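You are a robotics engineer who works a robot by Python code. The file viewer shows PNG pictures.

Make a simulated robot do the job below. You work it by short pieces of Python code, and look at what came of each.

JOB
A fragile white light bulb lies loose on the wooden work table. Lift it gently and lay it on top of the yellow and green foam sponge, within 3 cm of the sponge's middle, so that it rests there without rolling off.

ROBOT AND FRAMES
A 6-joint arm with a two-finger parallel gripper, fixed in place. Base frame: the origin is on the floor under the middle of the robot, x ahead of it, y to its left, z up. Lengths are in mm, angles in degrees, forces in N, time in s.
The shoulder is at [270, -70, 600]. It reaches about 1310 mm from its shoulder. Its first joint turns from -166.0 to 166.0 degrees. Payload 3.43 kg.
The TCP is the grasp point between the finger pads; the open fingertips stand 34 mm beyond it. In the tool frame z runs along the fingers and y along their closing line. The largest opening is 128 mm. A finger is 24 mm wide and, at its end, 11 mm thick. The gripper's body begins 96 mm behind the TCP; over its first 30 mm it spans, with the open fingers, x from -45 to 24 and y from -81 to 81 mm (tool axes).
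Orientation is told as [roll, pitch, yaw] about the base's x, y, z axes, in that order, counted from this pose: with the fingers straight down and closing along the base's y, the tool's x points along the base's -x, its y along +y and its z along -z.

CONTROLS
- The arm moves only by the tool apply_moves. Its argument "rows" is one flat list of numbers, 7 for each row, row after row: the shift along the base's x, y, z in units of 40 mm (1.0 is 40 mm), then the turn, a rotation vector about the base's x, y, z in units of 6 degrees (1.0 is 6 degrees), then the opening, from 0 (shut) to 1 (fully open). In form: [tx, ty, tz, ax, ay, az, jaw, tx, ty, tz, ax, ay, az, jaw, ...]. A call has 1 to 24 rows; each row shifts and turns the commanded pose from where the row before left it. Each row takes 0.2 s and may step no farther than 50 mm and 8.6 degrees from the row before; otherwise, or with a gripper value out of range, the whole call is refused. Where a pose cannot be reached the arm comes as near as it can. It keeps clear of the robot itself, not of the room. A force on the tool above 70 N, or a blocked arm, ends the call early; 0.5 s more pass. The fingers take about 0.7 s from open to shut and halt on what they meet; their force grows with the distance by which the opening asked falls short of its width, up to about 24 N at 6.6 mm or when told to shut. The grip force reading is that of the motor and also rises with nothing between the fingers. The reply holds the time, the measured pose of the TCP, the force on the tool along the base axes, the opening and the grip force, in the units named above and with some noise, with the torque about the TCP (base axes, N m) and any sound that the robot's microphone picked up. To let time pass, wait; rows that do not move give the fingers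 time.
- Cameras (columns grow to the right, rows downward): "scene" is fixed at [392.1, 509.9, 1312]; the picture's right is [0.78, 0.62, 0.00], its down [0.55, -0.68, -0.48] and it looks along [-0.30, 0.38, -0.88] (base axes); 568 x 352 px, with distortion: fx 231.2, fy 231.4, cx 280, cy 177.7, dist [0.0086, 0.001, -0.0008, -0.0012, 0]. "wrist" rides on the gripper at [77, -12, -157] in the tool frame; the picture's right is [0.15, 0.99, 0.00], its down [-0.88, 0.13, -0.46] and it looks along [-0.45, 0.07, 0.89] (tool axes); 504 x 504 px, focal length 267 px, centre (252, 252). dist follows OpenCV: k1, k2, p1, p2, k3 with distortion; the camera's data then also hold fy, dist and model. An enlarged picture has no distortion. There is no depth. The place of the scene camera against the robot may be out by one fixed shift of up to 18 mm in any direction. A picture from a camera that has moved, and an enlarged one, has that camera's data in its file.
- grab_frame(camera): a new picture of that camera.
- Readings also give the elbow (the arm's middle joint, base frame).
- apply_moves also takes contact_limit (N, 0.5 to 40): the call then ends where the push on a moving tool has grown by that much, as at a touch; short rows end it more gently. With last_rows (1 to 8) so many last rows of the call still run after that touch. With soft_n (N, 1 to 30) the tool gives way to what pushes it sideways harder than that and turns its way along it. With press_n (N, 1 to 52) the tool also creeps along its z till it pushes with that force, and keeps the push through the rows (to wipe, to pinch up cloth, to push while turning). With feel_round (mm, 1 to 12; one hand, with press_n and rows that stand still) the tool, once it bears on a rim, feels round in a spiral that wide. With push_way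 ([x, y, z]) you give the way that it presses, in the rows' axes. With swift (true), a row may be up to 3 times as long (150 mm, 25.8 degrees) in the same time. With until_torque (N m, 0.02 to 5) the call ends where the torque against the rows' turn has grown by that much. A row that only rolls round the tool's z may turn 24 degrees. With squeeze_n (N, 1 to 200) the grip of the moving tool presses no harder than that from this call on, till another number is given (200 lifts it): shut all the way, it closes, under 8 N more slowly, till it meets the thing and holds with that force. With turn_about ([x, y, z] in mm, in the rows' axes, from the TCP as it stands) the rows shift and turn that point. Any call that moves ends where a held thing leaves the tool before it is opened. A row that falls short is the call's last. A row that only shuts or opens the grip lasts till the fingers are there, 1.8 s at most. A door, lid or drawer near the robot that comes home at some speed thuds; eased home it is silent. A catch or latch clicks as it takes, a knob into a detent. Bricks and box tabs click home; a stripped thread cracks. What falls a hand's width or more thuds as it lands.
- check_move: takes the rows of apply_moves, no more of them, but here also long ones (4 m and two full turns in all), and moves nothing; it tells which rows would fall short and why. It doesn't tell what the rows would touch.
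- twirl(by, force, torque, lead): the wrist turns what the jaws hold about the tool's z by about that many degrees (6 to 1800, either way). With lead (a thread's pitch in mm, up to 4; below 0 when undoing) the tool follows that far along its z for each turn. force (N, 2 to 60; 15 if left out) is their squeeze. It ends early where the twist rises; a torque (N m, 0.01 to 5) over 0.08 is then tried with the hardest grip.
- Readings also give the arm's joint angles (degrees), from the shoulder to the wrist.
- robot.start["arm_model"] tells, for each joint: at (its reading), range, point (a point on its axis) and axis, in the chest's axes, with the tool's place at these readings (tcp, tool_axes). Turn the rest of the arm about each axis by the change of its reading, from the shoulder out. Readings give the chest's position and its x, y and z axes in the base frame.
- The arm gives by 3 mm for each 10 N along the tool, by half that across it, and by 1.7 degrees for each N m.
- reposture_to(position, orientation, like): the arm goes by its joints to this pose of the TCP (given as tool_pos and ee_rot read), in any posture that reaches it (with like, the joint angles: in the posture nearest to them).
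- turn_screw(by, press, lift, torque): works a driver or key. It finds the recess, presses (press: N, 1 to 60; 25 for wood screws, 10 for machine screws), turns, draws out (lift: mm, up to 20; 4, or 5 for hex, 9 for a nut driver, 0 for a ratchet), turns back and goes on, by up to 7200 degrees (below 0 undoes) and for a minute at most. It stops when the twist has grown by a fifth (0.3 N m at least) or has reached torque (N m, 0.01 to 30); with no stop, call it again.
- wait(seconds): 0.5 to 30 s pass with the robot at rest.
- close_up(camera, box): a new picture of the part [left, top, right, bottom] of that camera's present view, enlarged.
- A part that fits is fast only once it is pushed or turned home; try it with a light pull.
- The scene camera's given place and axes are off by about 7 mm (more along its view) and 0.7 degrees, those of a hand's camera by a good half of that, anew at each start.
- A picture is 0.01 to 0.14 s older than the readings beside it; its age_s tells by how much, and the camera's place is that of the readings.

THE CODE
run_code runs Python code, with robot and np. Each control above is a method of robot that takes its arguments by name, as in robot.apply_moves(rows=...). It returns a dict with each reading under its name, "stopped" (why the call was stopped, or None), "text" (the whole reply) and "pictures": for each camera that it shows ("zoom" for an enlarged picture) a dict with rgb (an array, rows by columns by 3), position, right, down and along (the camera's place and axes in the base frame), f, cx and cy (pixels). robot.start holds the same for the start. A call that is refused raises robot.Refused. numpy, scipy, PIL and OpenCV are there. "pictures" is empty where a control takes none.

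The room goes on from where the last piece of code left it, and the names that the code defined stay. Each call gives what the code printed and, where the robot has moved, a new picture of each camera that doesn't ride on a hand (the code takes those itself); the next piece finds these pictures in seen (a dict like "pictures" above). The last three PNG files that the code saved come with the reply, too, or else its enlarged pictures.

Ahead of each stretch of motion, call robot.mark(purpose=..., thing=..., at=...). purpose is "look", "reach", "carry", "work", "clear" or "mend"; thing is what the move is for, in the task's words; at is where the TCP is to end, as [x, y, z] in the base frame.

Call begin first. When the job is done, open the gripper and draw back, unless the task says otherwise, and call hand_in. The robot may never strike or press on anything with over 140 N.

Request:
begin()

```text
The code runs in /workdir/runs/start0.
time_s: 0.0
tool_pos: [191.6, 546.2, 1023.4]
ee_rot: [0.0, -0.1, 0.0]
force: [0.4, 0.1, 0.3]
moment: [0.0, 0.01, 0.0]
opening: 127.8
finger_force: 0.1
joint angles: [-97.3, 10.2, 0.0, 70.8, 0.0, 98.9, 97.3]
elbow: [251.3, 75.1, 1153.0]
chest position: [271.1, 1.2, 597.9]
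chest axes: [[1.0, 0.0002, -0.001], [-0.0002, 1.0, -0.0009], [0.001, 0.0009, 1.0]]
at 0 s; pictures: scene
```

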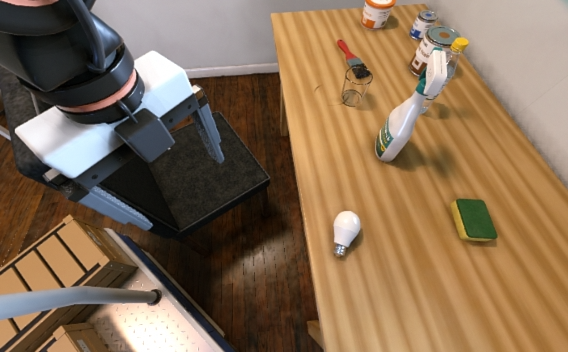

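```python
from PIL import Image
print({k:v for k,v in robot.start.items() if k!='pictures'})
for k,p in robot.start['pictures'].items():
    print(k,{a:b for a,b in p.items() if a!='rgb'})
w=robot.grab_frame(camera='wrist')
pw=w['pictures']['wrist']
print({a:b for a,b in pw.items() if a!='rgb'})
Image.fromarray(pw['rgb']).save('w0.png')
z1=robot.close_up(camera='scene',box=[300,190,395,280])['pictures']['zoom']
z2=robot.close_up(camera='scene',box=[430,175,520,265])['pictures']['zoom']
for z in (z1,z2): print({a:b for a,b in z.items() if a!='rgb'},z['rgb'].shape)
Image.fromarray(z1['rgb']).save('z1.png');Image.fromarray(z2['rgb']).save('z2.png')
```

```text
{'stopped': None, 'text': 'time_s: 0.0\ntool_pos: [191.6, 546.2, 1023.4]\nee_rot: [0.0, -0.1, 0.0]\nforce: [0.4, 0.1, 0.3]\nmoment: [0.0, 0.01, 0.0]\nopening: 127.8\nfinger_force: 0.1\njoint angles: [-97.3, 10.2, 0.0, 70.8, 0.0, 98.9, 97.3]\nelbow: [251.3, 75.1, 1153.0]\nchest position: [271.1, 1.2, 597.9]\nchest axes: [[1.0, 0.0002, -0.001], [-0.0002, 1.0, -0.0009], [0.001, 0.0009, 1.0]]', 'time_s': 0.0, 'tool_pos': [191.6, 546.2, 1023.4], 'ee_rot': [0.0, -0.1, 0.0], 'force': [0.4, 0.1, 0.3], 'moment': [0.0, 0.01, 0.0], 'opening': 127.8, 'finger_force': 0.1, 'joint angles': [-97.3, 10.2, 0.0, 70.8, 0.0, 98.9, 97.3], 'elbow': [251.3, 75.1, 1153.0], 'chest position': [271.1, 1.2, 597.9], 'chest axes': [[1.0, 0.0002, -0.001], [-0.0002, 1.0, -0.0009], [0.001, 0.0009, 1.0]], 'arm_model': {'at': [-97.33, 10.19, 0.0, 70.82, -0.03, 98.95, 97.31], 'range': [[-164.0, 164.0], [-84.0, 118.0], [0.0, 0.0], [2.0, 147.0], [-164.0, 164.0], [-115.0, 115.0], [-172.0, 172.0]], 'point': [[-0.4, -70.4, -163.6], [-0.6, -70.6, 1.4], [-4.7, -40.6, 170.5], [-19.7, 73.2, 557.0], [-38.6, 219.0, 625.8], [-80.5, 543.8, 677.9], [-80.3, 543.9, 607.9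]], 'axis': [[0.001, 0.0009, -1.0], [-0.9918, -0.1277, -0.0011], [0.0, 0.0, 0.0], [-0.9918, -0.1277, -0.0011], [-0.1262, 0.9795, 0.157], [-0.9918, -0.1276, -0.0017], [0.0015, 0.0017, -1.0]], 'slides': [False, False, False, False, False, False, False], 'tcp': [-80.1, 544.2, 426.9], 'tool_axes': [[-1.0, -0.0004, -0.0015], [-0.0004, 1.0, 0.0017], [0.0015, 0.0017, -1.0]]}}
scene {'position': array([ 392.1,  509.9, 1312. ]), 'right': array([0.7817, 0.6236, 0.    ]), 'down': array([ 0.5464, -0.6849, -0.482 ]), 'along': array([-0.3006,  0.3768, -0.8762]), 'f': 231.2, 'cx': 280.0, 'cy': 177.7, 'fy': 231.4, 'dist': array([ 0.0086,  0.001 , -0.0008, -0.0012,  0.    ]), 'model': 'radial', 'age_s': 0.087}
wrist {'position': array([ 115. ,  534.6, 1179.9]), 'right': array([-0.1476,  0.989 , -0.001 ]), 'down': array([0.88  , 0.1318, 0.4564]), 'along': array([ 0.4515,  0.0665, -0.8898]), 'f': 267.2, 'cx': 252.0, 'cy': 252.0, 'age_s': 0.036}
{'position': array([ 115. ,  534.6, 1179.9]), 'right': array([-0.1476,  0.989 , -0.001 ]), 'down': array([0.88  , 0.1318, 0.4564]), 'along': array([ 0.4515,  0.0665, -0.8898]), 'f': 267.2, 'cx': 252.0, 'cy': 252.0, 'age_s': 0.036}
{'position': array([ 392.1,  509.9, 1312. ]), 'right': array([0.7817, 0.6236, 0.    ]), 'down': array([ 0.5464, -0.6849, -0.482 ]), 'along': array([-0.3006,  0.3768, -0.8762]), 'f': 902.6, 'cx': 20.3, 'cy': -48.0, 'age_s': 0.087} (351, 568, 3)
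{'position': array([ 392.1,  509.9, 1312. ]), 'right': array([0.7817, 0.6236, 0.    ]), 'down': array([ 0.5464, -0.6849, -0.482 ]), 'along': array([-0.3006,  0.3768, -0.8762]), 'f': 905.1, 'cx': -476.0, 'cy': 10.0, 'age_s': 0.087} (351, 568, 3)
at 0 s; pictures: w0.png, z1.png, z2.png
```

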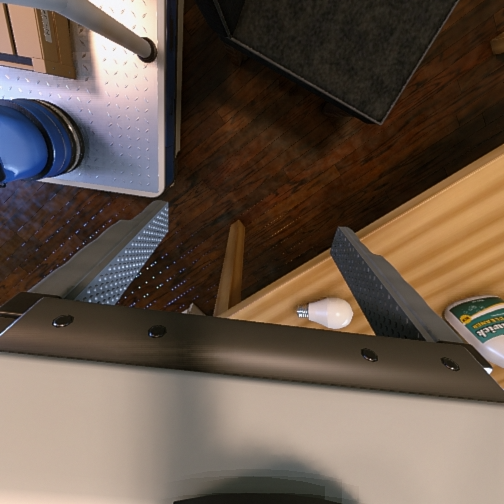

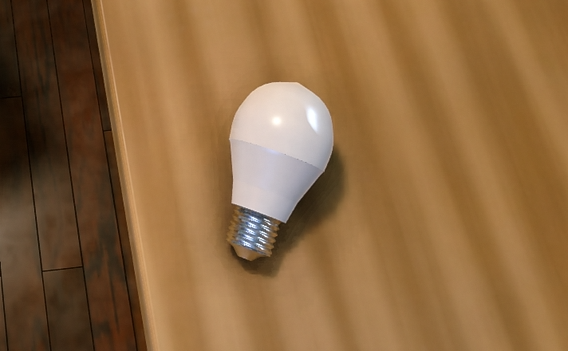

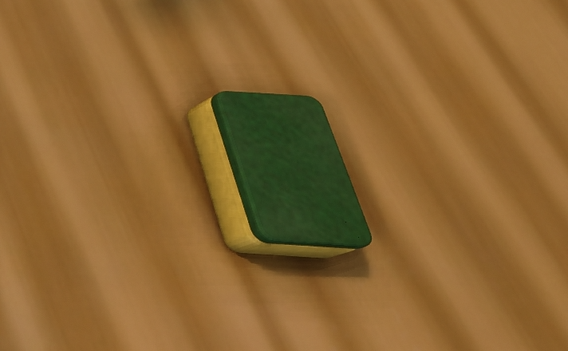

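```python
z3=robot.close_up(camera='wrist',box=[282,271,366,355])['pictures']['zoom']
z4=robot.close_up(camera='wrist',box=[200,130,504,434])['pictures']['zoom']
z5=robot.close_up(camera='scene',box=[240,0,568,352])['pictures']['zoom']
for z in (z3,z4,z5): print({a:b for a,b in z.items() if a!='rgb'},z['rgb'].shape)
Image.fromarray(z3['rgb']).save('z3.png');Image.fromarray(z4['rgb']).save('z4.png');Image.fromarray(z5['rgb']).resize((1136,704)).save('z5.png')
```

```text
{'position': array([ 115. ,  534.6, 1179.9]), 'right': array([-0.1476,  0.989 , -0.001 ]), 'down': array([0.88  , 0.1318, 0.4564]), 'along': array([ 0.4515,  0.0665, -0.8898]), 'f': 1603.1, 'cx': -180.0, 'cy': -114.0, 'age_s': 0.036} (504, 504, 3)
{'position': array([ 115. ,  534.6, 1179.9]), 'right': array([-0.1476,  0.989 , -0.001 ]), 'down': array([0.88  , 0.1318, 0.4564]), 'along': array([ 0.4515,  0.0665, -0.8898]), 'f': 443.0, 'cx': 86.2, 'cy': 202.3, 'age_s': 0.036} (504, 504, 3)
{'position': array([ 392.1,  509.9, 1312. ]), 'right': array([0.7817, 0.6236, 0.    ]), 'down': array([ 0.5464, -0.6849, -0.482 ]), 'along': array([-0.3006,  0.3768, -0.8762]), 'f': 232.1, 'cx': 279.4, 'cy': 176.8, 'age_s': 0.087} (351, 568, 3)
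at 0 s; pictures: z3.png, z4.png, z5.png
```

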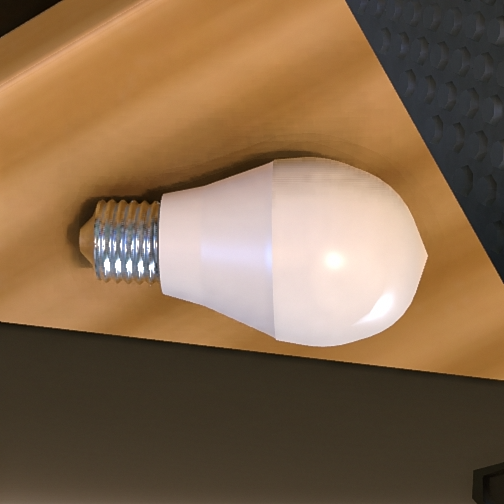

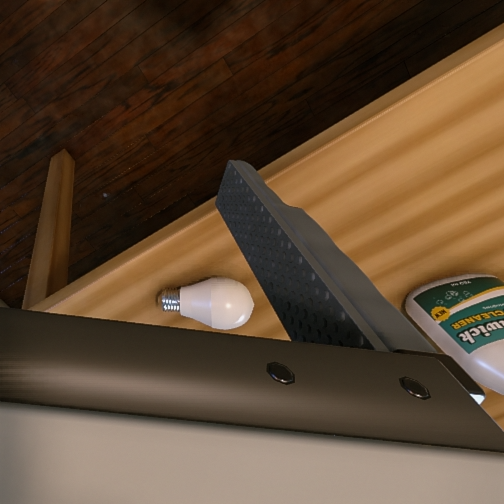

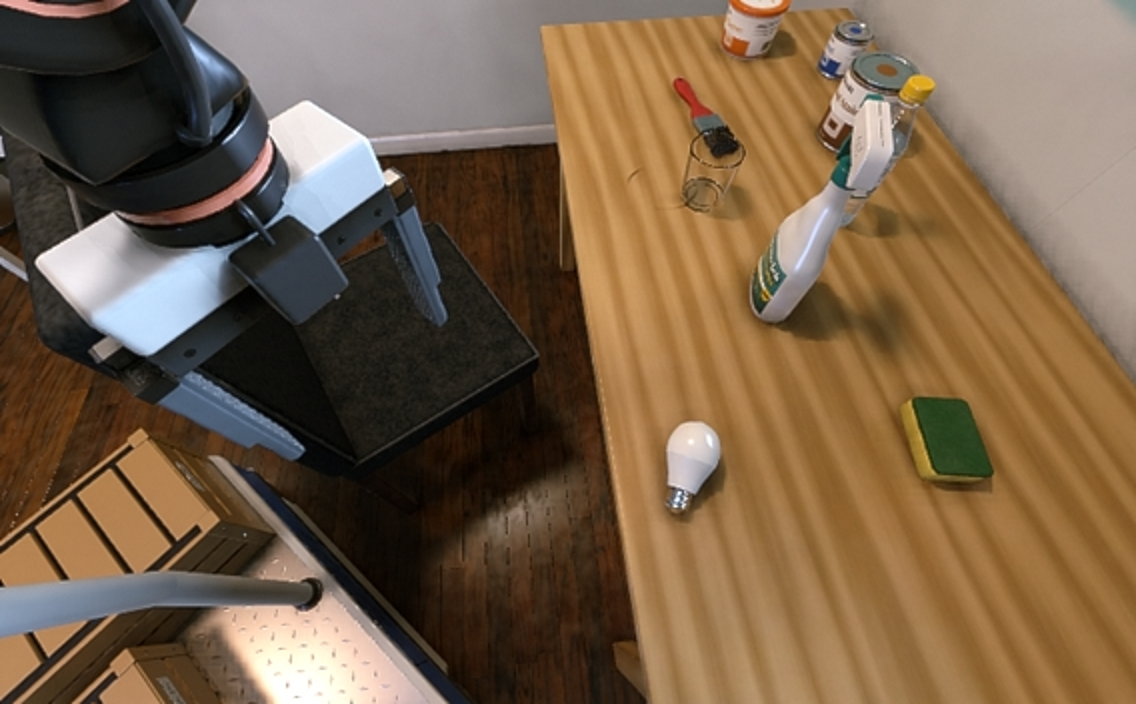

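```python
def ray(p,u,v):
    d=p['right']*(u-p['cx'])/p['f']+p['down']*(v-p['cy'])/p.get('fy',p['f'])+p['along']
    return np.array(p['position'],float),d/np.linalg.norm(d)
def tri(rs):
    A=np.zeros((3,3));b=np.zeros(3)
    for o,d in rs:
        M=np.eye(3)-np.outer(d,d);A+=M;b+=M@o
    x=np.linalg.solve(A,b)
    return x,[round(float(np.linalg.norm(np.cross(x-o,d))),1) for o,d in rs],[round(float((x-o)@d),1) for o,d in rs]
def onz(p,u,v,z):
    o,d=ray(p,u,v);return o+d*(z-o[2])/d[2]
def proj(p,x):
    r=np.array(x)-p['position'];return np.array([r@p['right']/(r@p['along'])*p['f']+p['cx'],r@p['down']/(r@p['along'])*p.get('fy',p['f'])+p['cy']])
np.set_printoptions(precision=1,suppress=True)
print('dome',tri([ray(z1,282,134),ray(z3,324,251)]))
print('tip',tri([ray(z1,246,257),ray(z3,80,240)]))
print('capmid',tri([ray(z1,253,231),ray(z3,128,241)]))
for z in (740,760,780,800,820):
    print(z,'edge scene',onz(z5,270.5,13,z),onz(z5,324,351,z),'wrist',onz(z4,30,311,z),onz(z4,503,27,z))
    print('   sponge',[onz(z2,u,v,z+30) for u,v in [(211,90),(318,95),(376,248),(256,242)]])
```

```text
dome (array([411.3, 733.4, 795. ]), [0.6, 0.6], [563.5, 524.8])
tip (array([433.1, 665.4, 776.2]), [0.1, 0.1], [559.4, 530.3])
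capmid (array([428.3, 679.3, 779.9]), [0.2, 0.2], [559.6, 528.3])
740 edge scene [-372.1 1402.2  740. ] [512.1 501.9 740. ] wrist [503.1 519.5 740. ] [100.4 922.6 740. ]
   sponge [array([593.3, 975.7, 770. ]), array([ 648.8, 1015.5,  770. ]), array([705. , 933.4, 770. ]), array([647.8, 892.4, 770. ])]
760 edge scene [-345.4 1371.   760. ] [507.9 502.1 760. ] wrist [485.5 520.2 760. ] [101.  904.9 760. ]
   sponge [array([585.8, 958.5, 790. ]), array([639.4, 996.8, 790. ]), array([693.4, 917.8, 790. ]), array([638.4, 878.3, 790. ])]
780 edge scene [-318.7 1339.8  780. ] [503.7 502.4 780. ] wrist [467.8 520.9 780. ] [101.7 887.3 780. ]
   sponge [array([578.4, 941.3, 810. ]), array([629.9, 978.2, 810. ]), array([681.9, 902.2, 810. ]), array([628.9, 864.2, 810. ])]
800 edge scene [-292.  1308.6  800. ] [499.5 502.7 800. ] wrist [450.2 521.6 800. ] [102.4 869.6 800. ]
   sponge [array([571. , 924.1, 830. ]), array([620.4, 959.5, 830. ]), array([670.3, 886.5, 830. ]), array([619.5, 850.1, 830. ])]
820 edge scene [-265.2 1277.4  820. ] [495.3 503.  820. ] wrist [432.5 522.3 820. ] [103. 852. 820.]
   sponge [array([563.6, 906.9, 850. ]), array([610.9, 940.8, 850. ]), array([658.8, 870.9, 850. ]), array([610.1, 836. , 850. ])]
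at 0 s; pictures: none, as the robot has not moved
```

```python
print('pole foot',tri([ray(z5,156,296),ray(pw,148,50)]))
print('bottle base',onz(z5,387,153,765), 'top at same xy?')
b=onz(z5,388,150,765)
for h in (800,900,950,1000,1020,1050): print(h,proj(z5,[b[0],b[1],h])*2)
for s in (1,-1):
    for y in (64,75):
        x=[191.6,546.2+s*y,989.4]
        print(x,proj(z5,x)*2,proj(pw,x))
f1=robot.close_up(camera='scene',box=[190,130,250,190])['pictures']['zoom']
f2=robot.close_up(camera='scene',box=[110,190,170,250])['pictures']['zoom']
import cv2
ims=[]
for f,s in ((f1,1),(f2,-1)):
    im=f['rgb'].copy()
    for dx in (-12,12):
        for y in (64,75):
            q=proj(f,[191.6+dx,546.2+s*y,989.4]);cv2.circle(im,(int(q[0]),int(q[1])),3,(255,0,0),-1)
    ims.append(im)
Image.fromarray(np.hstack(ims)).save('f.png')
zs=robot.close_up(camera='scene',box=[445,192,505,248])['pictures']['zoom']
print({a:b for a,b in zs.items() if a!='rgb'})
Image.fromarray(zs['rgb']).resize((1136,702),Image.BICUBIC).save('zs.png')
```

```text
pole foot (array([  4.4, 238.4, 310.3]), [1.7, 1.7], [1107.9, 925.3])
bottle base [395.9 996.9 765. ] top at same xy?
800 [786.4 285.1]
900 [822.8 233.4]
950 [845.7 200.8]
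1000 [873. 162.]
1020 [885.4 144.3]
1050 [906. 115.]
[191.6, 610.2, 989.4] [444.  325.9] [333.3 239.8]
[191.6, 621.2, 989.4] [453.5 317.1] [346.9 241.7]
[191.6, 482.20000000000005, 989.4] [315.9 444.2] [168.2 216.8]
[191.6, 471.20000000000005, 989.4] [303.1 456. ] [153.3 214.7]
{'position': array([ 392.1,  509.9, 1312. ]), 'right': array([0.8, 0.6, 0. ]), 'down': array([ 0.5, -0.7, -0.5]), 'along': array([-0.3,  0.4, -0.9]), 'f': 1455.1, 'cx': -938.6, 'cy': -90.5, 'age_s': 0.087}
at 0 s; pictures: f.png, zs.png
```

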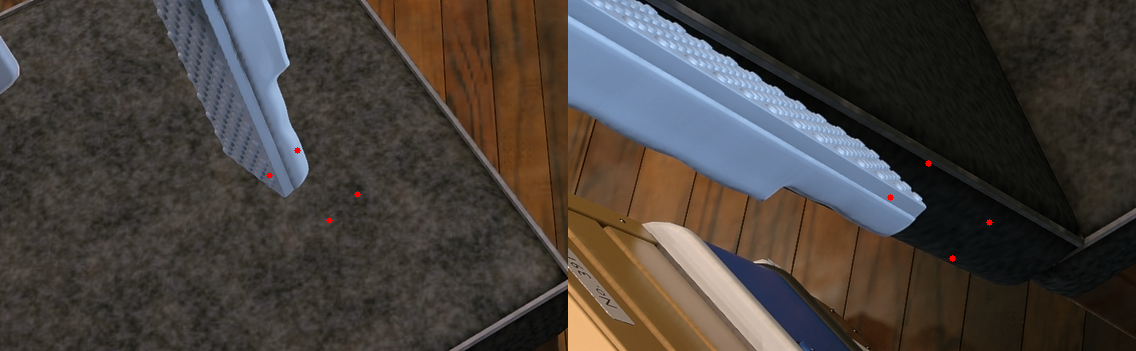

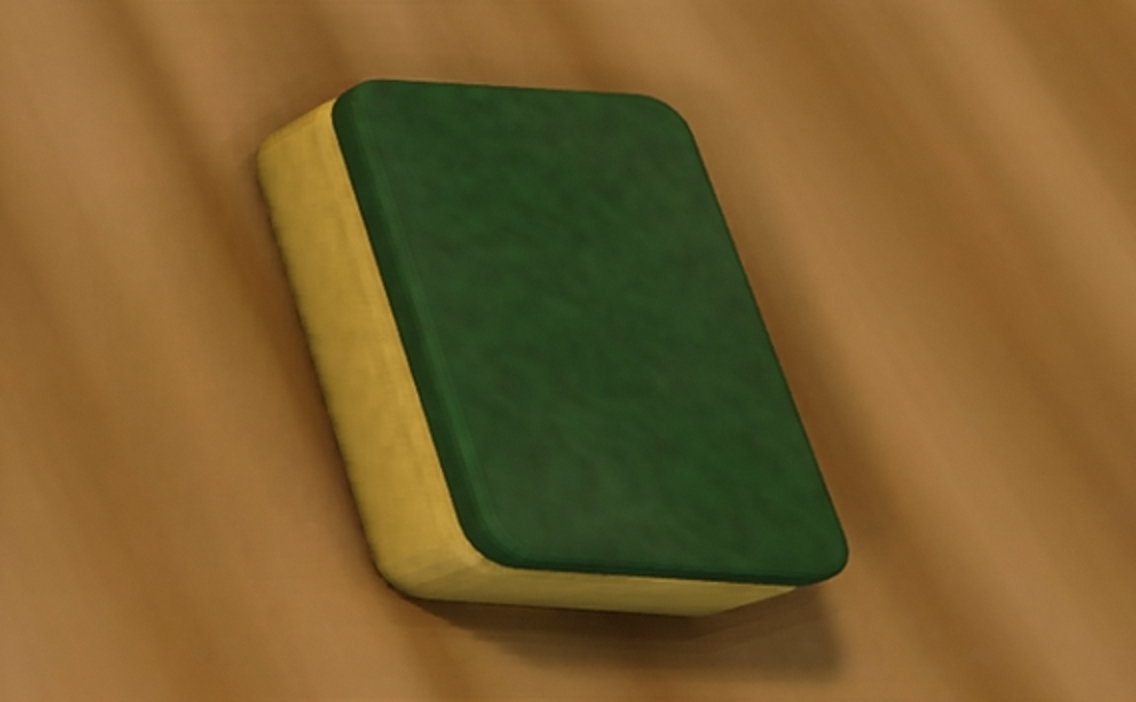

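```python
from scipy.spatial.transform import Rotation as Rot
np.set_printoptions(precision=2,suppress=True)
def ease(n):
    t=np.linspace(0,1,n+1);return 0.5-0.5*np.cos(np.pi*t)
def rows_line(d,rv,j0,j1,n):
    s=ease(n);R=[]
    for i in range(n):
        ds=s[i+1]-s[i]
        R+=list(np.array(d)*ds/40)+list(np.array(rv)*ds/6)+[j0+(j1-j0)*s[i+1]]
    return [float(x) for x in R]
p0=np.array(robot.start['tool_pos'])
tgt=np.array([420,738,915.])
rows=rows_line(tgt-p0,[0,0,-72],1,0.72,14)
c=robot.check_move(rows=rows);print(c['text'])
```

```text
every row is in reach
at 0 s; pictures: scene
```

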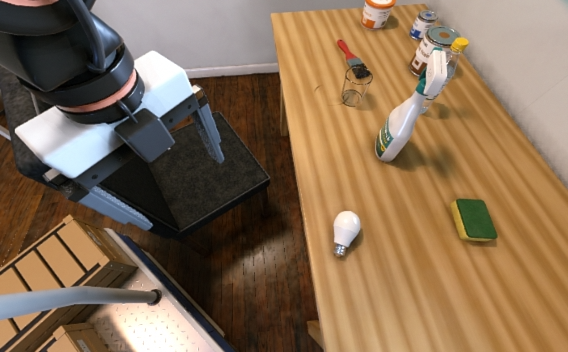

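```python
robot.mark(purpose='reach',thing='white light bulb',at=[420,738,915])
r=robot.apply_moves(rows=rows);print(r['text'])
w1=robot.grab_frame(camera='wrist');pw1=w1['pictures']['wrist']
print({a:b for a,b in pw1.items() if a!='rgb'})
Image.fromarray(pw1['rgb']).resize((1008,1008),Image.BICUBIC).save('w1.png')
```

```text
time_s: 3.9
tool_pos: [420.2, 737.5, 916.2]
ee_rot: [0.0, 0.0, -71.8]
force: [-0.4, -0.3, -1.2]
moment: [0.0, -0.03, 0.0]
opening: 92.7
finger_force: 0.1
joint angles: [-79.6, 31.9, 0.0, 50.6, -0.1, 97.4, 151.5]
elbow: [332.4, 266.4, 1062.5]
joints allow a turn about the tool's z of: [20.0, -320.0]
chest position: [270.1, 2.3, 599.0]
chest axes: [[1.0, 0.0, -0.0013], [0.0, 1.0, -0.0018], [0.0013, 0.0018, 1.0]]
{'position': array([ 384.7,  807.5, 1073.3]), 'right': array([ 0.9 ,  0.45, -0.  ]), 'down': array([ 0.4 , -0.8 ,  0.46]), 'along': array([ 0.2 , -0.41, -0.89]), 'f': 267.2, 'cx': 252.0, 'cy': 252.0, 'age_s': 0.023}
at 4 s; pictures: scene, w1.png
```

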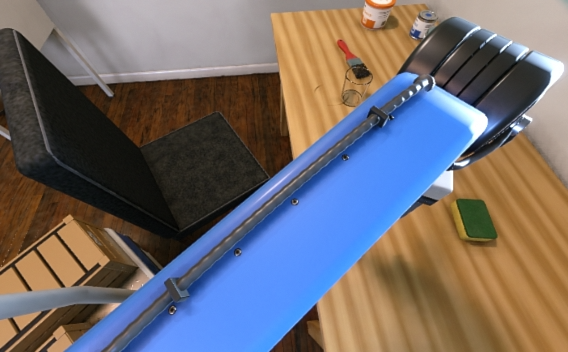

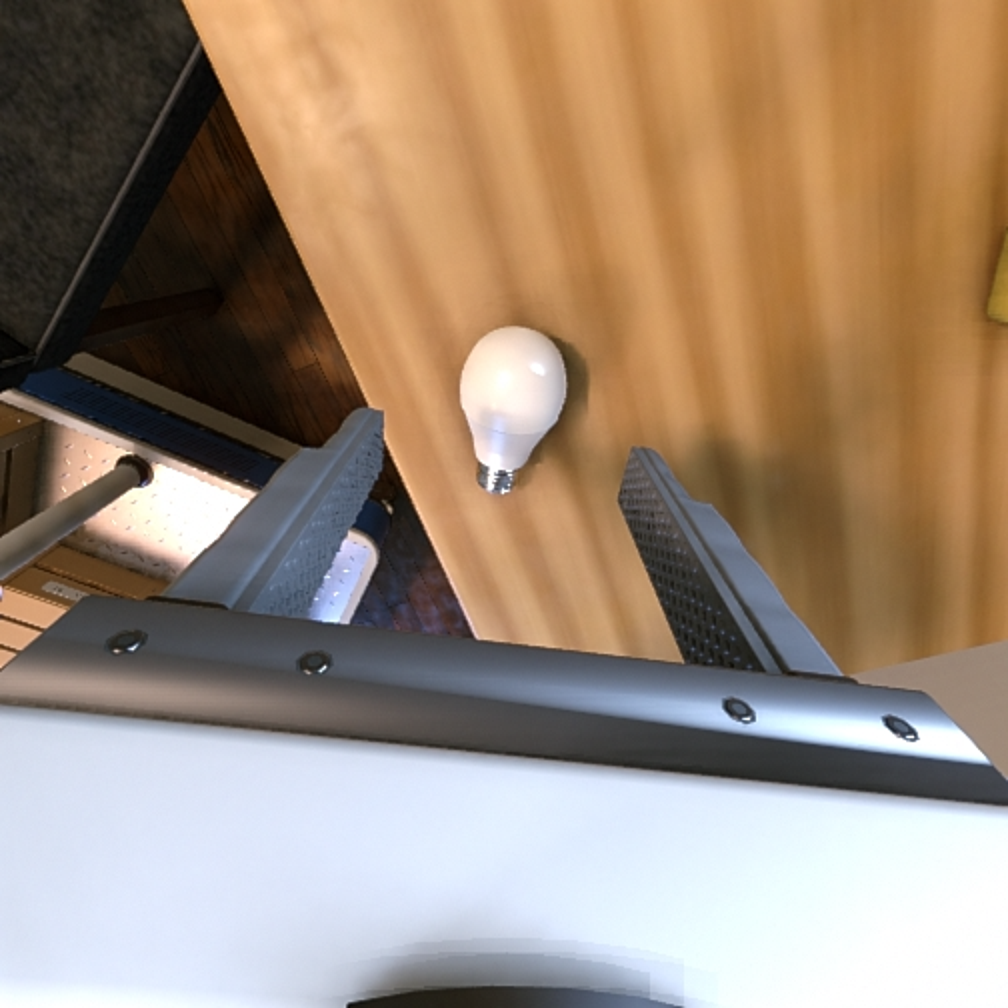

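```python
y1=robot.close_up(camera='wrist',box=[206,154,306,254])['pictures']['zoom']
y2=robot.close_up(camera='wrist',box=[160,150,350,340])['pictures']['zoom']
for z in (y1,y2): print({a:b for a,b in z.items() if a!='rgb'},z['rgb'].shape)
Image.fromarray(y1['rgb']).resize((1008,1008),Image.BICUBIC).save('y1.png')
Image.fromarray(y2['rgb']).resize((1008,1008),Image.BICUBIC).save('y2.png')
Image.fromarray(z3['rgb']).resize((1008,1008),Image.BICUBIC).save('z3b.png')
```

```text
{'position': array([ 384.7,  807.5, 1073.3]), 'right': array([ 0.9 ,  0.45, -0.  ]), 'down': array([ 0.4 , -0.8 ,  0.46]), 'along': array([ 0.2 , -0.41, -0.89]), 'f': 1346.6, 'cx': 231.8, 'cy': 493.9, 'age_s': 0.023} (504, 504, 3)
{'position': array([ 384.7,  807.5, 1073.3]), 'right': array([ 0.9 ,  0.45, -0.  ]), 'down': array([ 0.4 , -0.8 ,  0.46]), 'along': array([ 0.2 , -0.41, -0.89]), 'f': 708.8, 'cx': 244.0, 'cy': 270.6, 'age_s': 0.023} (504, 504, 3)
at 4 s; pictures: y1.png, y2.png, z3b.png
```

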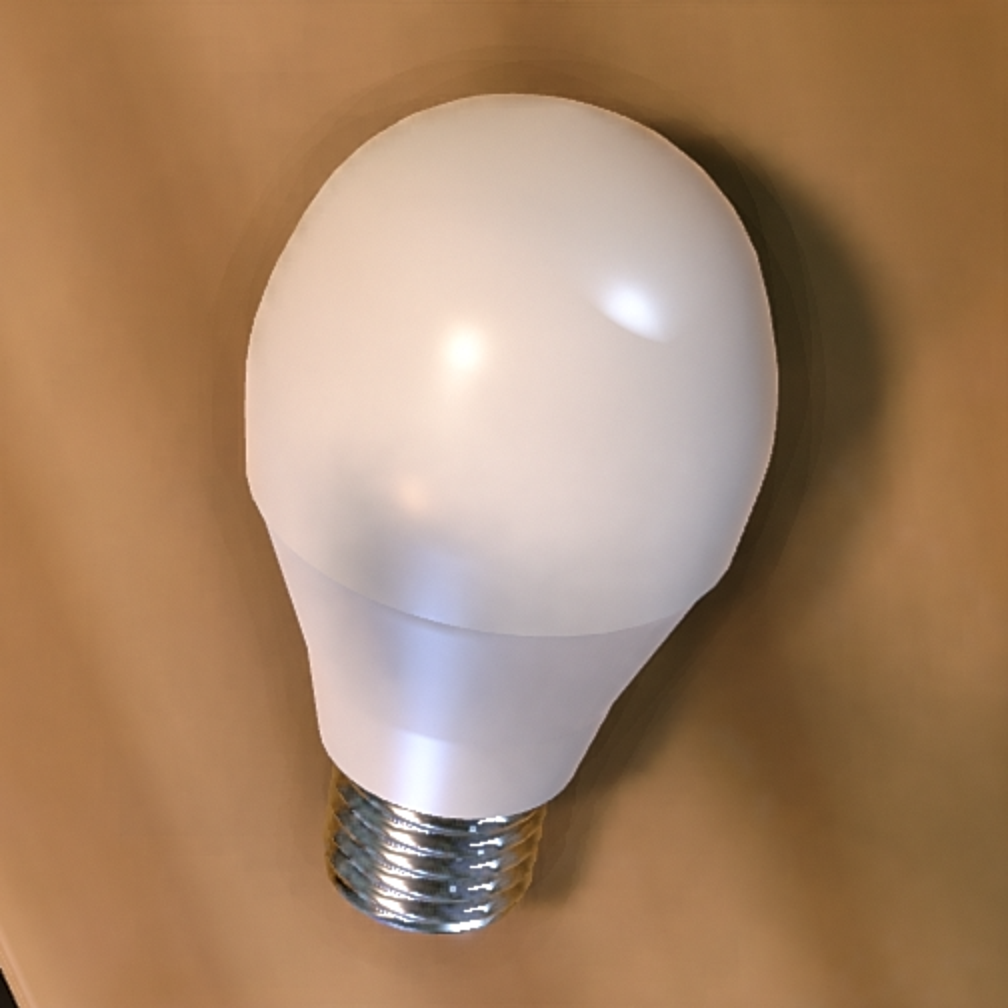

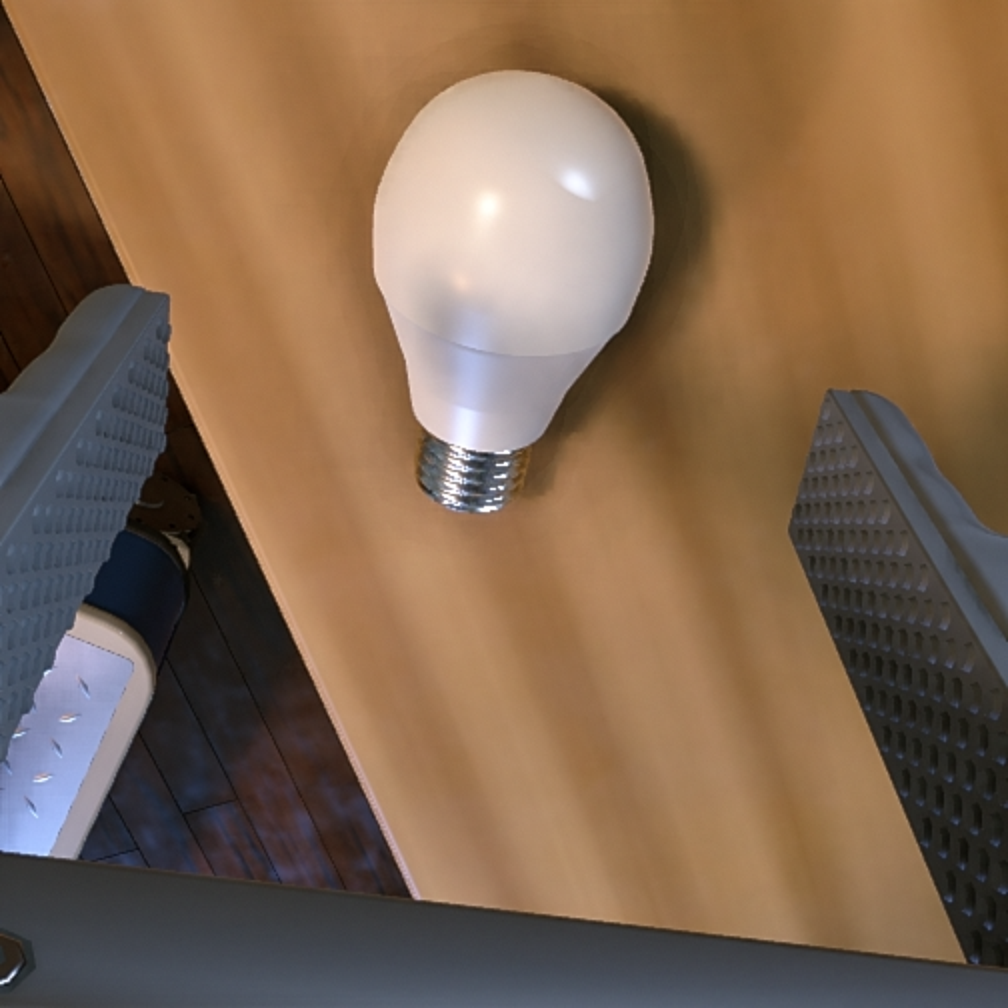

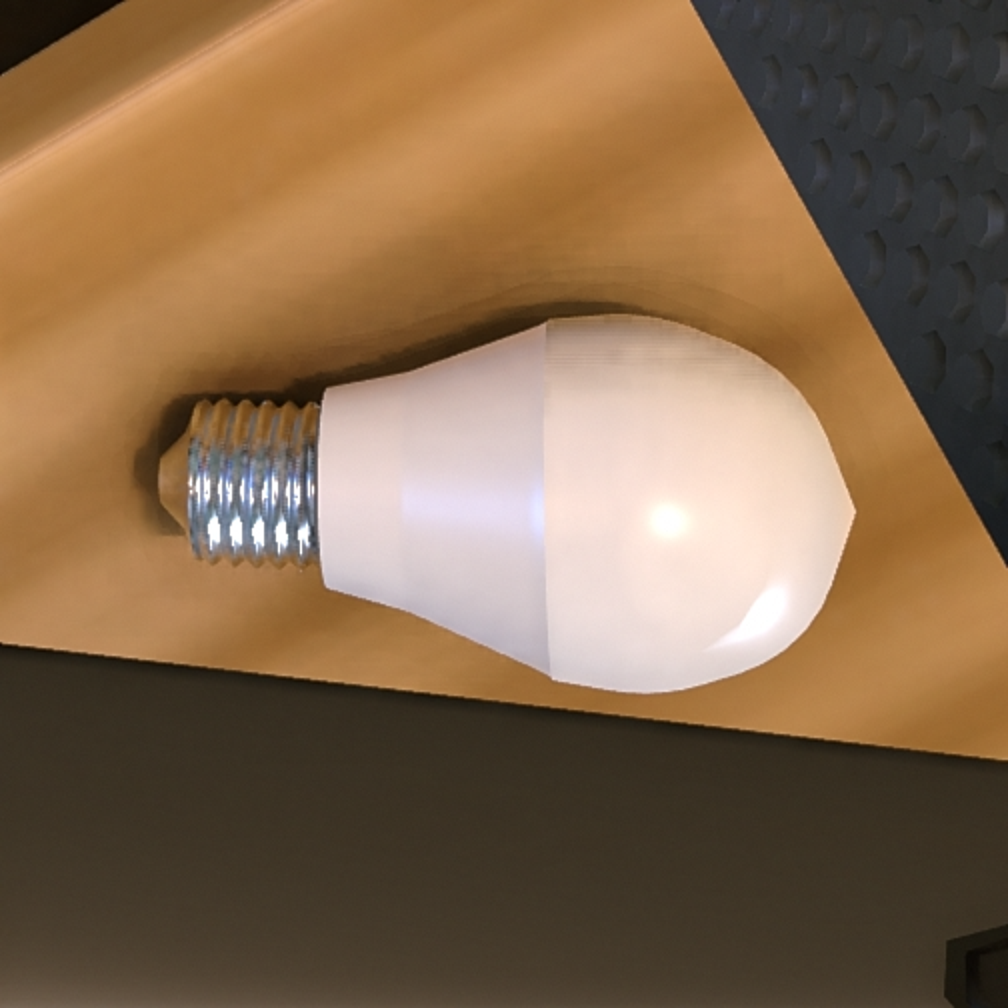

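```python
A=tri([ray(z3,275,250.2),ray(y1,244,261.5)]);print('seam',A)
B=tri([ray(z3,163.5,244),ray(y1,224.5,378.5)]);print('neck',B)
C=tri([ray(z3,316,251.5),ray(y1,256,195)]);print('dome',C)
D=tri([ray(z3,99,241.5),ray(y1,215,432)]);print('cap end',D)
ax=C[0]-D[0];print(ax,np.degrees(np.arctan2(ax[1],ax[0])),np.degrees(np.arcsin(ax[2]/np.linalg.norm(ax))))
def ang(p,a,b):
    return np.arccos(ray(p,*a)[1]@ray(p,*b)[1])
print('dia',2*np.sin(ang(y1,(123,195),(389,195))/2)*C[2][1],2*np.sin(ang(z3,(312,157),(320,346.5))/2)*C[2][0])
print('cap dia',2*np.sin(ang(z3,(120,200),(120,284))/2)*D[2][0])
def toolR(rot):
    return Rot.from_euler('xyz',rot,degrees=True).as_matrix()@np.diag([-1,1,-1.])
R1=toolR(w1['ee_rot']);P1=np.array(w1['tool_pos']);op=w1['opening']
for sx in (12,-12):
  for sy in (-1,1):
    print(sx,sy,proj(y2,P1+R1@[sx,sy*op/2,34])*2)
# table edge from both views
def plane(p,a,b):
    o,d1=ray(p,*a);_,d2=ray(p,*b);n=np.cross(d1,d2);return o,n/np.linalg.norm(n)
o,n=plane(z4,30,311) if False else plane(z4,(30,311),(503,27))
for uv in [(92,0),(236,316)]:
    oo,d=ray(pw1,*uv);print('edge',oo+d*((o-oo)@n)/(d@n))
```

```text
seam (array([427.2 , 726.65, 778.41]), [1.0, 1.0], [543.6, 308.7])
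neck (array([437.92, 695.14, 768.02]), [0.8, 0.8], [547.4, 329.6])
dome (array([423.96, 740.34, 778.75]), [0.6, 0.6], [546.5, 304.7])
cap end (array([444.61, 677.22, 760.57]), [0.5, 0.5], [552.1, 344.0])
[-20.64  63.12  18.18] 108.1107077118259 15.30772575947143
dia 58.468552438952194 58.73171942527953
cap dia 27.135763995866863
Traceback (most recent call last):
  File "code8", line 12, in <module>
    R1=toolR(w1['ee_rot']);P1=np.array(w1['tool_pos']);op=w1['opening']
             ~~^^^^^^^^^^
KeyError: 'ee_rot'
at 4 s; pictures: none, as the robot has not moved
```

```python
R1=toolR(r['ee_rot']);P1=np.array(r['tool_pos']);op=r['opening']
for sx in (12,-12):
  for sy in (-1,1):
    print(sx,sy,proj(y2,P1+R1@[sx,sy*op/2,34])*2)
def plane(p,a,b):
    o,d1=ray(p,*a);_,d2=ray(p,*b);n=np.cross(d1,d2);return o,n/np.linalg.norm(n)
o,n=plane(z4,(30,311),(503,27))
for uv in [(92,0),(236,316)]:
    oo,d=ray(pw1,*uv);print('edge',oo+d*((o-oo)@n)/(d@n))
print('dome in tool',R1.T@(C[0]-P1),'cap in tool',R1.T@(D[0]-P1))
# scene offset
for nm,X,uv in (('dome',C[0],(282,134)),('capend',D[0],(249,247))):
    o_,d_=ray(z1,*uv);v=X-o_;print(nm,'scene offset',v-(v@d_)*d_)
```

```text
12 -1 [176.79 296.85]
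12 1 [825.22 387.28]
-12 -1 [169.44 453.36]
-12 1 [785.24 534.83]
edge [202.17 826.63 733.02]
edge [490.51 536.07 735.4 ]
dome in tool [  1.52   4.46 137.45] cap in tool [-64.89   4.36 155.63]
dome scene offset [12.    0.36  0.6 ]
capend scene offset [11.85  1.08  1.2 ]
at 4 s; pictures: none, as the robot has not moved
```

```python
g=np.array([424.8,738.0,792.0])
robot.mark(purpose='reach',thing='white light bulb',at=g.tolist())
r2=robot.apply_moves(rows=rows_line(g-np.array([420,738,915.5]),[0,0,0],0.72,0.66,9));print(r2['text'])
pw2=robot.grab_frame(camera='wrist')['pictures']['wrist']
Image.fromarray(pw2['rgb']).resize((1008,1008),Image.BICUBIC).save('w2.png')
```

```text
time_s: 6.6
tool_pos: [423.4, 737.1, 791.8]
ee_rot: [0.0, -0.3, -71.9]
force: [0.0, -0.1, 0.1]
moment: [0.02, 0.0, 0.01]
opening: 85.3
finger_force: 0.1
joint angles: [-79.3, 30.8, 0.0, 67.1, -0.2, 82.3, 151.3]
elbow: [330.9, 258.4, 1069.9]
joints allow a turn about the tool's z of: [20.0, -320.0]
chest position: [270.1, 2.3, 599.0]
chest axes: [[1.0, 0.0, -0.0013], [0.0, 1.0, -0.0019], [0.0013, 0.0019, 1.0]]
at 7 s; pictures: scene, w2.png
```

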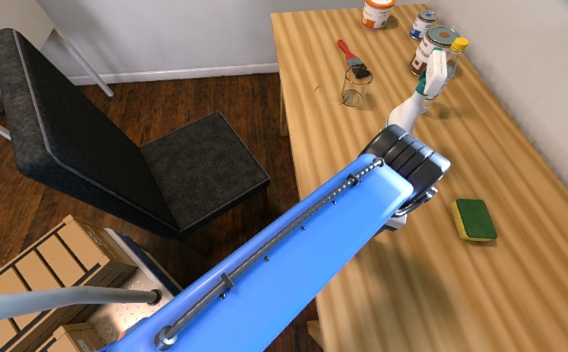

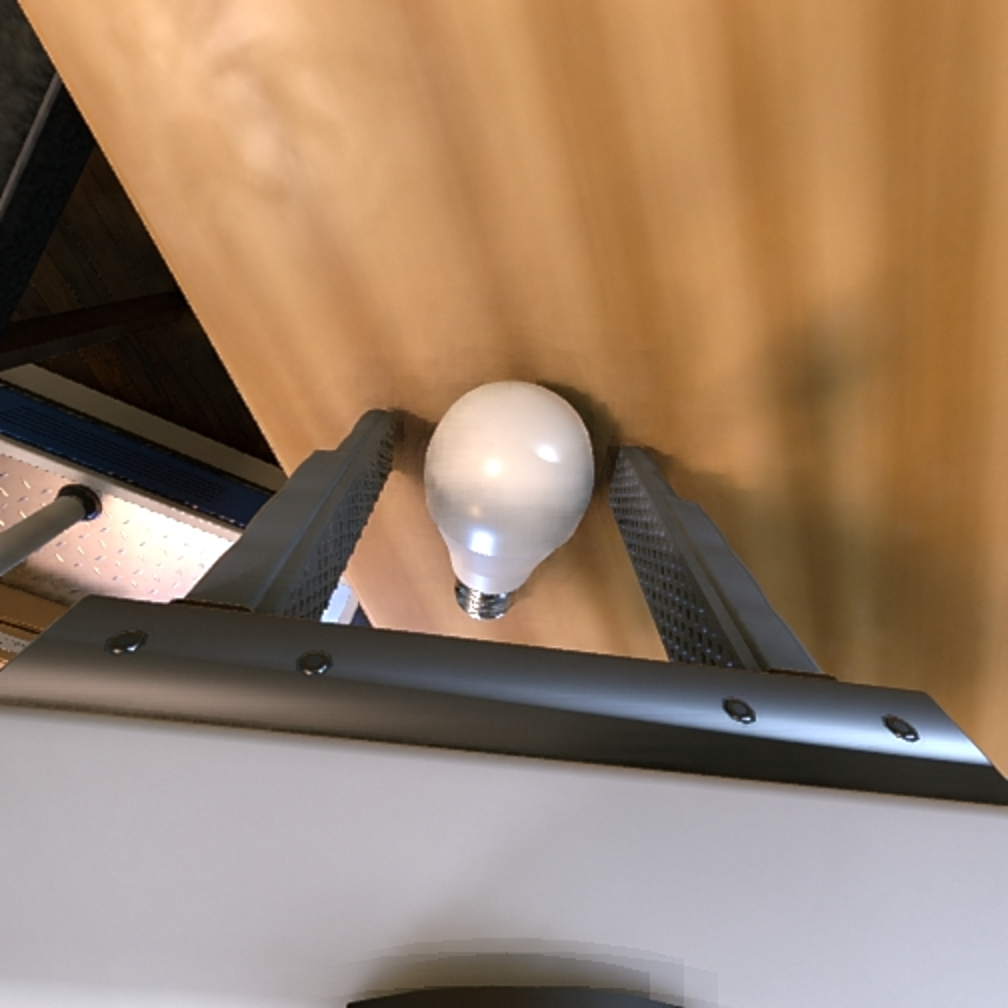

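```python
y3=robot.close_up(camera='wrist',box=[180,175,330,325])['pictures']['zoom']
Image.fromarray(y3['rgb']).resize((1008,1008),Image.BICUBIC).save('y3.png')
print({a:b for a,b in y3.items() if a!='rgb'})
E=tri([ray(z3,316,251.5),ray(y1,256,195),ray(pw2,254.7,236)]);print(E)
R2=toolR(r2['ee_rot']);P2=np.array(r2['tool_pos'])
print(R2.T@(E[0]-P2), proj(y3,C[0])*2,proj(y3,A[0])*2)
print('dia',2*np.sin(ang(pw2,(212.3,236),(297,236))/2)*E[2][2])
```

```text
{'position': array([387.9, 808.9, 948.5]), 'right': array([ 0.9 ,  0.45, -0.  ]), 'down': array([ 0.4 , -0.79,  0.46]), 'along': array([ 0.2 , -0.41, -0.89]), 'f': 897.8, 'cx': 241.9, 'cy': 258.7, 'age_s': 0.031}
(array([423.76, 740.74, 778.05]), [1.2, 0.2, 1.2], [547.1, 305.2, 187.0])
[ 3.42  1.48 13.73] [505.62 427.26] [475.01 541.95]
dia 58.43582538410102
at 7 s; pictures: y3.png
```

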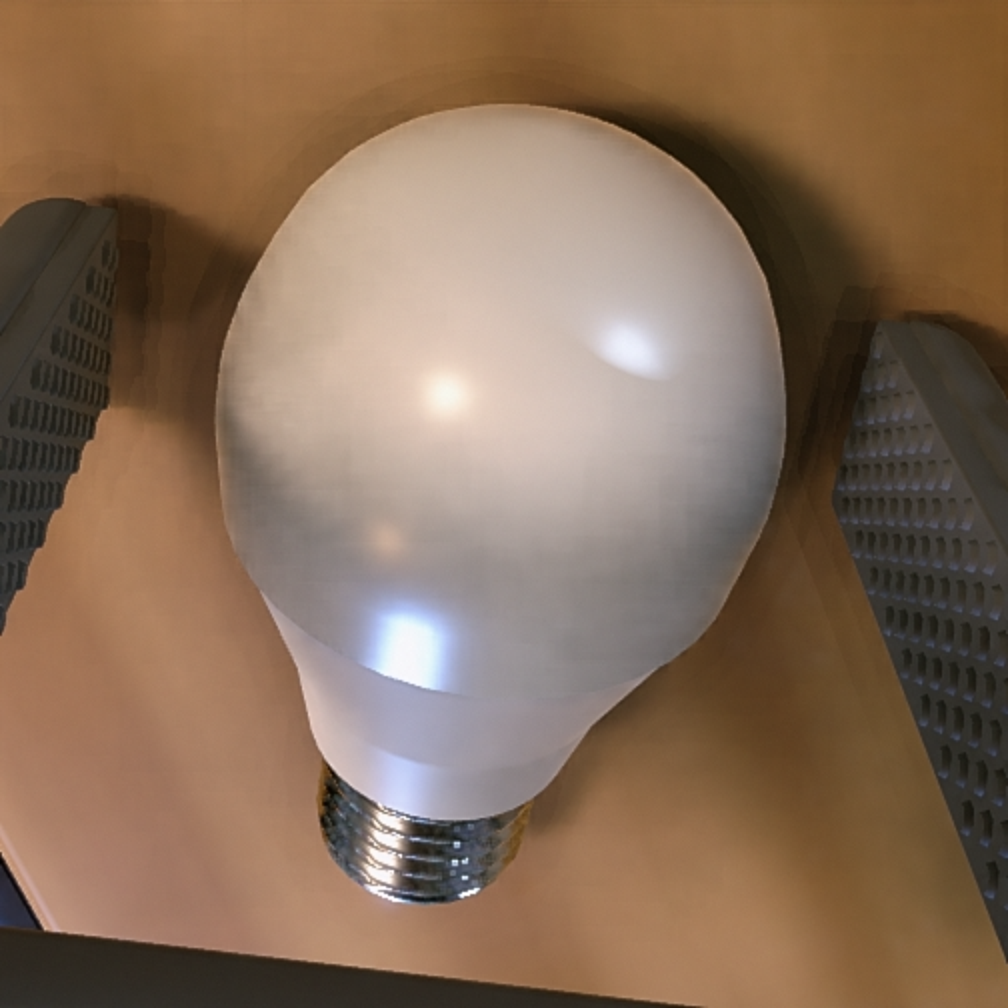

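```python
robot.mark(purpose='reach',thing='white light bulb',at=[424.6,737.5,792])
r3=robot.apply_moves(rows=[1.2/40,0.4/40,0,0,0,0,0, 0,0,0,0,0,0,0, 0,0,0,0,0,0,0],squeeze_n=6);print(r3['text'])
y4=robot.close_up(camera='wrist',box=[180,175,330,325])['pictures']['zoom']
Image.fromarray(y4['rgb']).resize((1008,1008),Image.BICUBIC).save('y4.png')
```

```text
time_s: 8.1
tool_pos: [424.6, 737.4, 792.6]
ee_rot: [-0.1, 0.0, -71.9]
force: [0.4, -0.2, 0.3]
mean force: [-0.08, 0.06, 0.18]
moment: [-0.02, 0.0, 0.01]
opening: 70.0
finger_force: 0.1
joint angles: [-79.2, 30.8, 0.0, 67.1, 0.0, 82.2, 151.1]
elbow: [331.8, 256.8, 1068.1]
joints allow a turn about the tool's z of: [20.0, -320.0]
chest position: [270.1, 2.3, 599.0]
chest axes: [[1.0, 0.0001, -0.0013], [-0.0001, 1.0, -0.0019], [0.0013, 0.0019, 1.0]]
at 8 s; pictures: scene, y4.png
```

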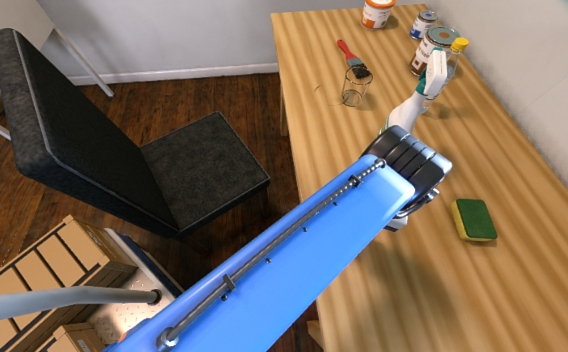

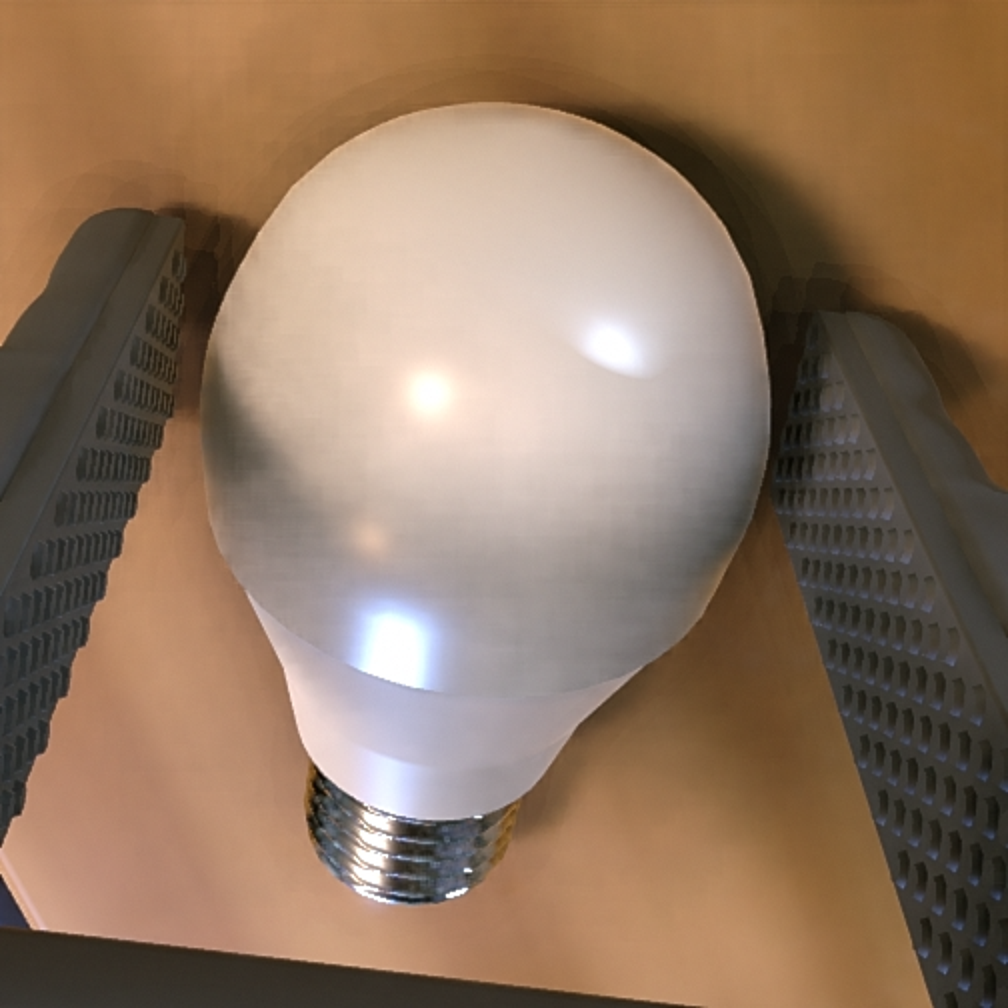

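```python
r3=robot.wait(seconds=1.0);print(r3['text'])
y4=robot.close_up(camera='wrist',box=[180,175,330,325])['pictures']['zoom']
Image.fromarray(y4['rgb']).resize((1008,1008),Image.BICUBIC).save('y4.png')
```

```text
time_s: 9.9
tool_pos: [424.1, 737.0, 792.9]
ee_rot: [-0.1, 0.0, -71.9]
force: [0.3, 0.0, 1.5]
mean force: [0.0, -0.17, 0.9]
moment: [0.02, 0.01, -0.01]
opening: 57.2
finger_force: 5.4
joint angles: [-79.2, 30.7, 0.0, 67.2, 0.0, 82.1, 151.1]
elbow: [330.4, 256.2, 1069.3]
chest position: [270.1, 2.3, 599.0]
chest axes: [[1.0, 0.0, -0.0013], [0.0, 1.0, -0.0018], [0.0013, 0.0018, 1.0]]
at 10 s; pictures: scene, y4.png
```

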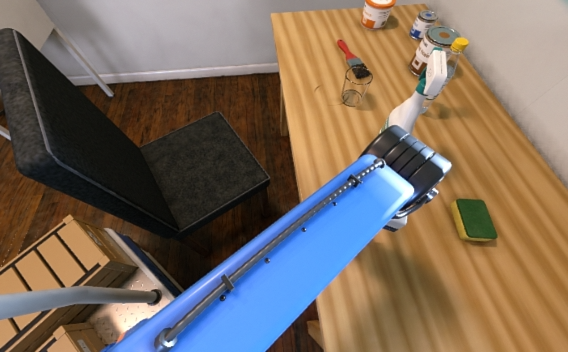

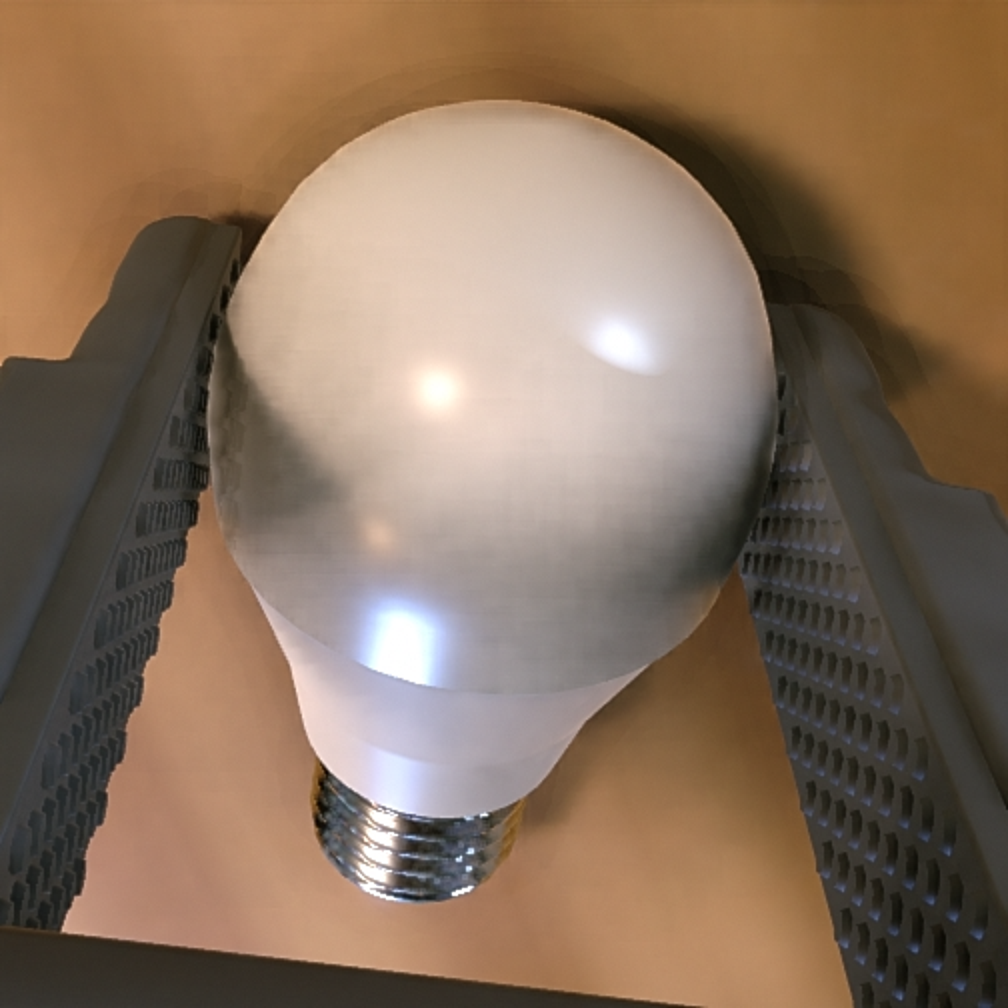

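```python
from scipy.optimize import least_squares
obs=[(f1,(223,152),[179.6,610.1,989.4]),(f1,(287,197),[203.6,610.1,989.4]),(f2,(358,207),[203.6,482.3,989.4]),
     (z1,(282,134),E[0]),(z1,(249,247),D[0])]
def adj(p,x):
    q=dict(p);q['position']=p['position']+x[:3];Rr=Rot.from_rotvec(np.radians(x[3:6])).as_matrix()
    for k in('right','down','along'):q[k]=Rr@p[k]
    return q
def res(x):
    o=[]
    for p,uv,X in obs:
        oo,d=ray(adj(p,x),*uv);v=np.array(X)-oo;o+=list((v-(v@d)*d)/1.5)
    return o+list(x[:3]/12)+list(x[3:]/0.5)
s=least_squares(res,np.zeros(6));print(s.x,np.array(res(s.x)))
zsa=adj(zs,s.x)
# near vertical edge gives height
for zt in (749,):
    b=onz(zsa,258/2,160/2,zt);print('bottom far-left',b)
    for h in (25,28,30,32,35): print(h,proj(zsa,b+[0,0,h])*2)
    b=onz(zsa,395/2,590/2,zt);print('bottom near-left',b)
    for h in (25,28,30,32,35): print(h,proj(zsa,b+[0,0,h])*2)
cs=np.array([onz(zsa,u/2,v/2,779) for u,v in [(340,78),(680,97),(860,580),(490,556)]])
print(cs,cs.mean(0));print([np.linalg.norm(cs[i]-cs[(i+1)%4]) for i in range(4)])
a=(cs[0]+cs[1]-cs[2]-cs[3]);print(np.degrees(np.arctan2(a[1],a[0])))
print('wrist saw corner',onz(pw1,494,159,749))
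print('bottle',onz(adj(z5,s.x),388,150,749))
```

```text
[ 7.83  4.71 -7.22 -0.07 -0.36 -0.24] [-0.05 -0.04  0.02 -0.36 -0.48  0.08  0.1   0.78 -0.14  0.01 -0.04 -0.02
  0.38 -0.17 -0.02  0.65  0.39 -0.6  -0.14 -0.71 -0.47]
bottom far-left [606.3  963.01 749.  ]
25 [339.81 112.59]
28 [350.09 106.65]
30 [356.99 102.66]
32 [363.94  98.65]
35 [374.44  92.58]
bottom near-left [657.07 891.33 749.  ]
25 [488.91 556.54]
28 [500.74 552.34]
30 [508.69 549.51]
32 [516.69 546.67]
35 [528.8  542.37]
[[ 601.88  966.19  779.  ]
 [ 655.67 1003.72  779.  ]
 [ 708.68  925.19  779.  ]
 [ 654.73  887.97  779.  ]] [655.24 945.77 779.  ]
[np.float64(65.59278720626894), np.float64(94.7457869640333), np.float64(65.543414964112), np.float64(94.40217163957334)]
124.03094522714368
wrist saw corner [655.   891.45 749.  ]
bottle [ 406.88 1019.78  749.  ]
at 10 s; pictures: none, as the robot has not moved
```

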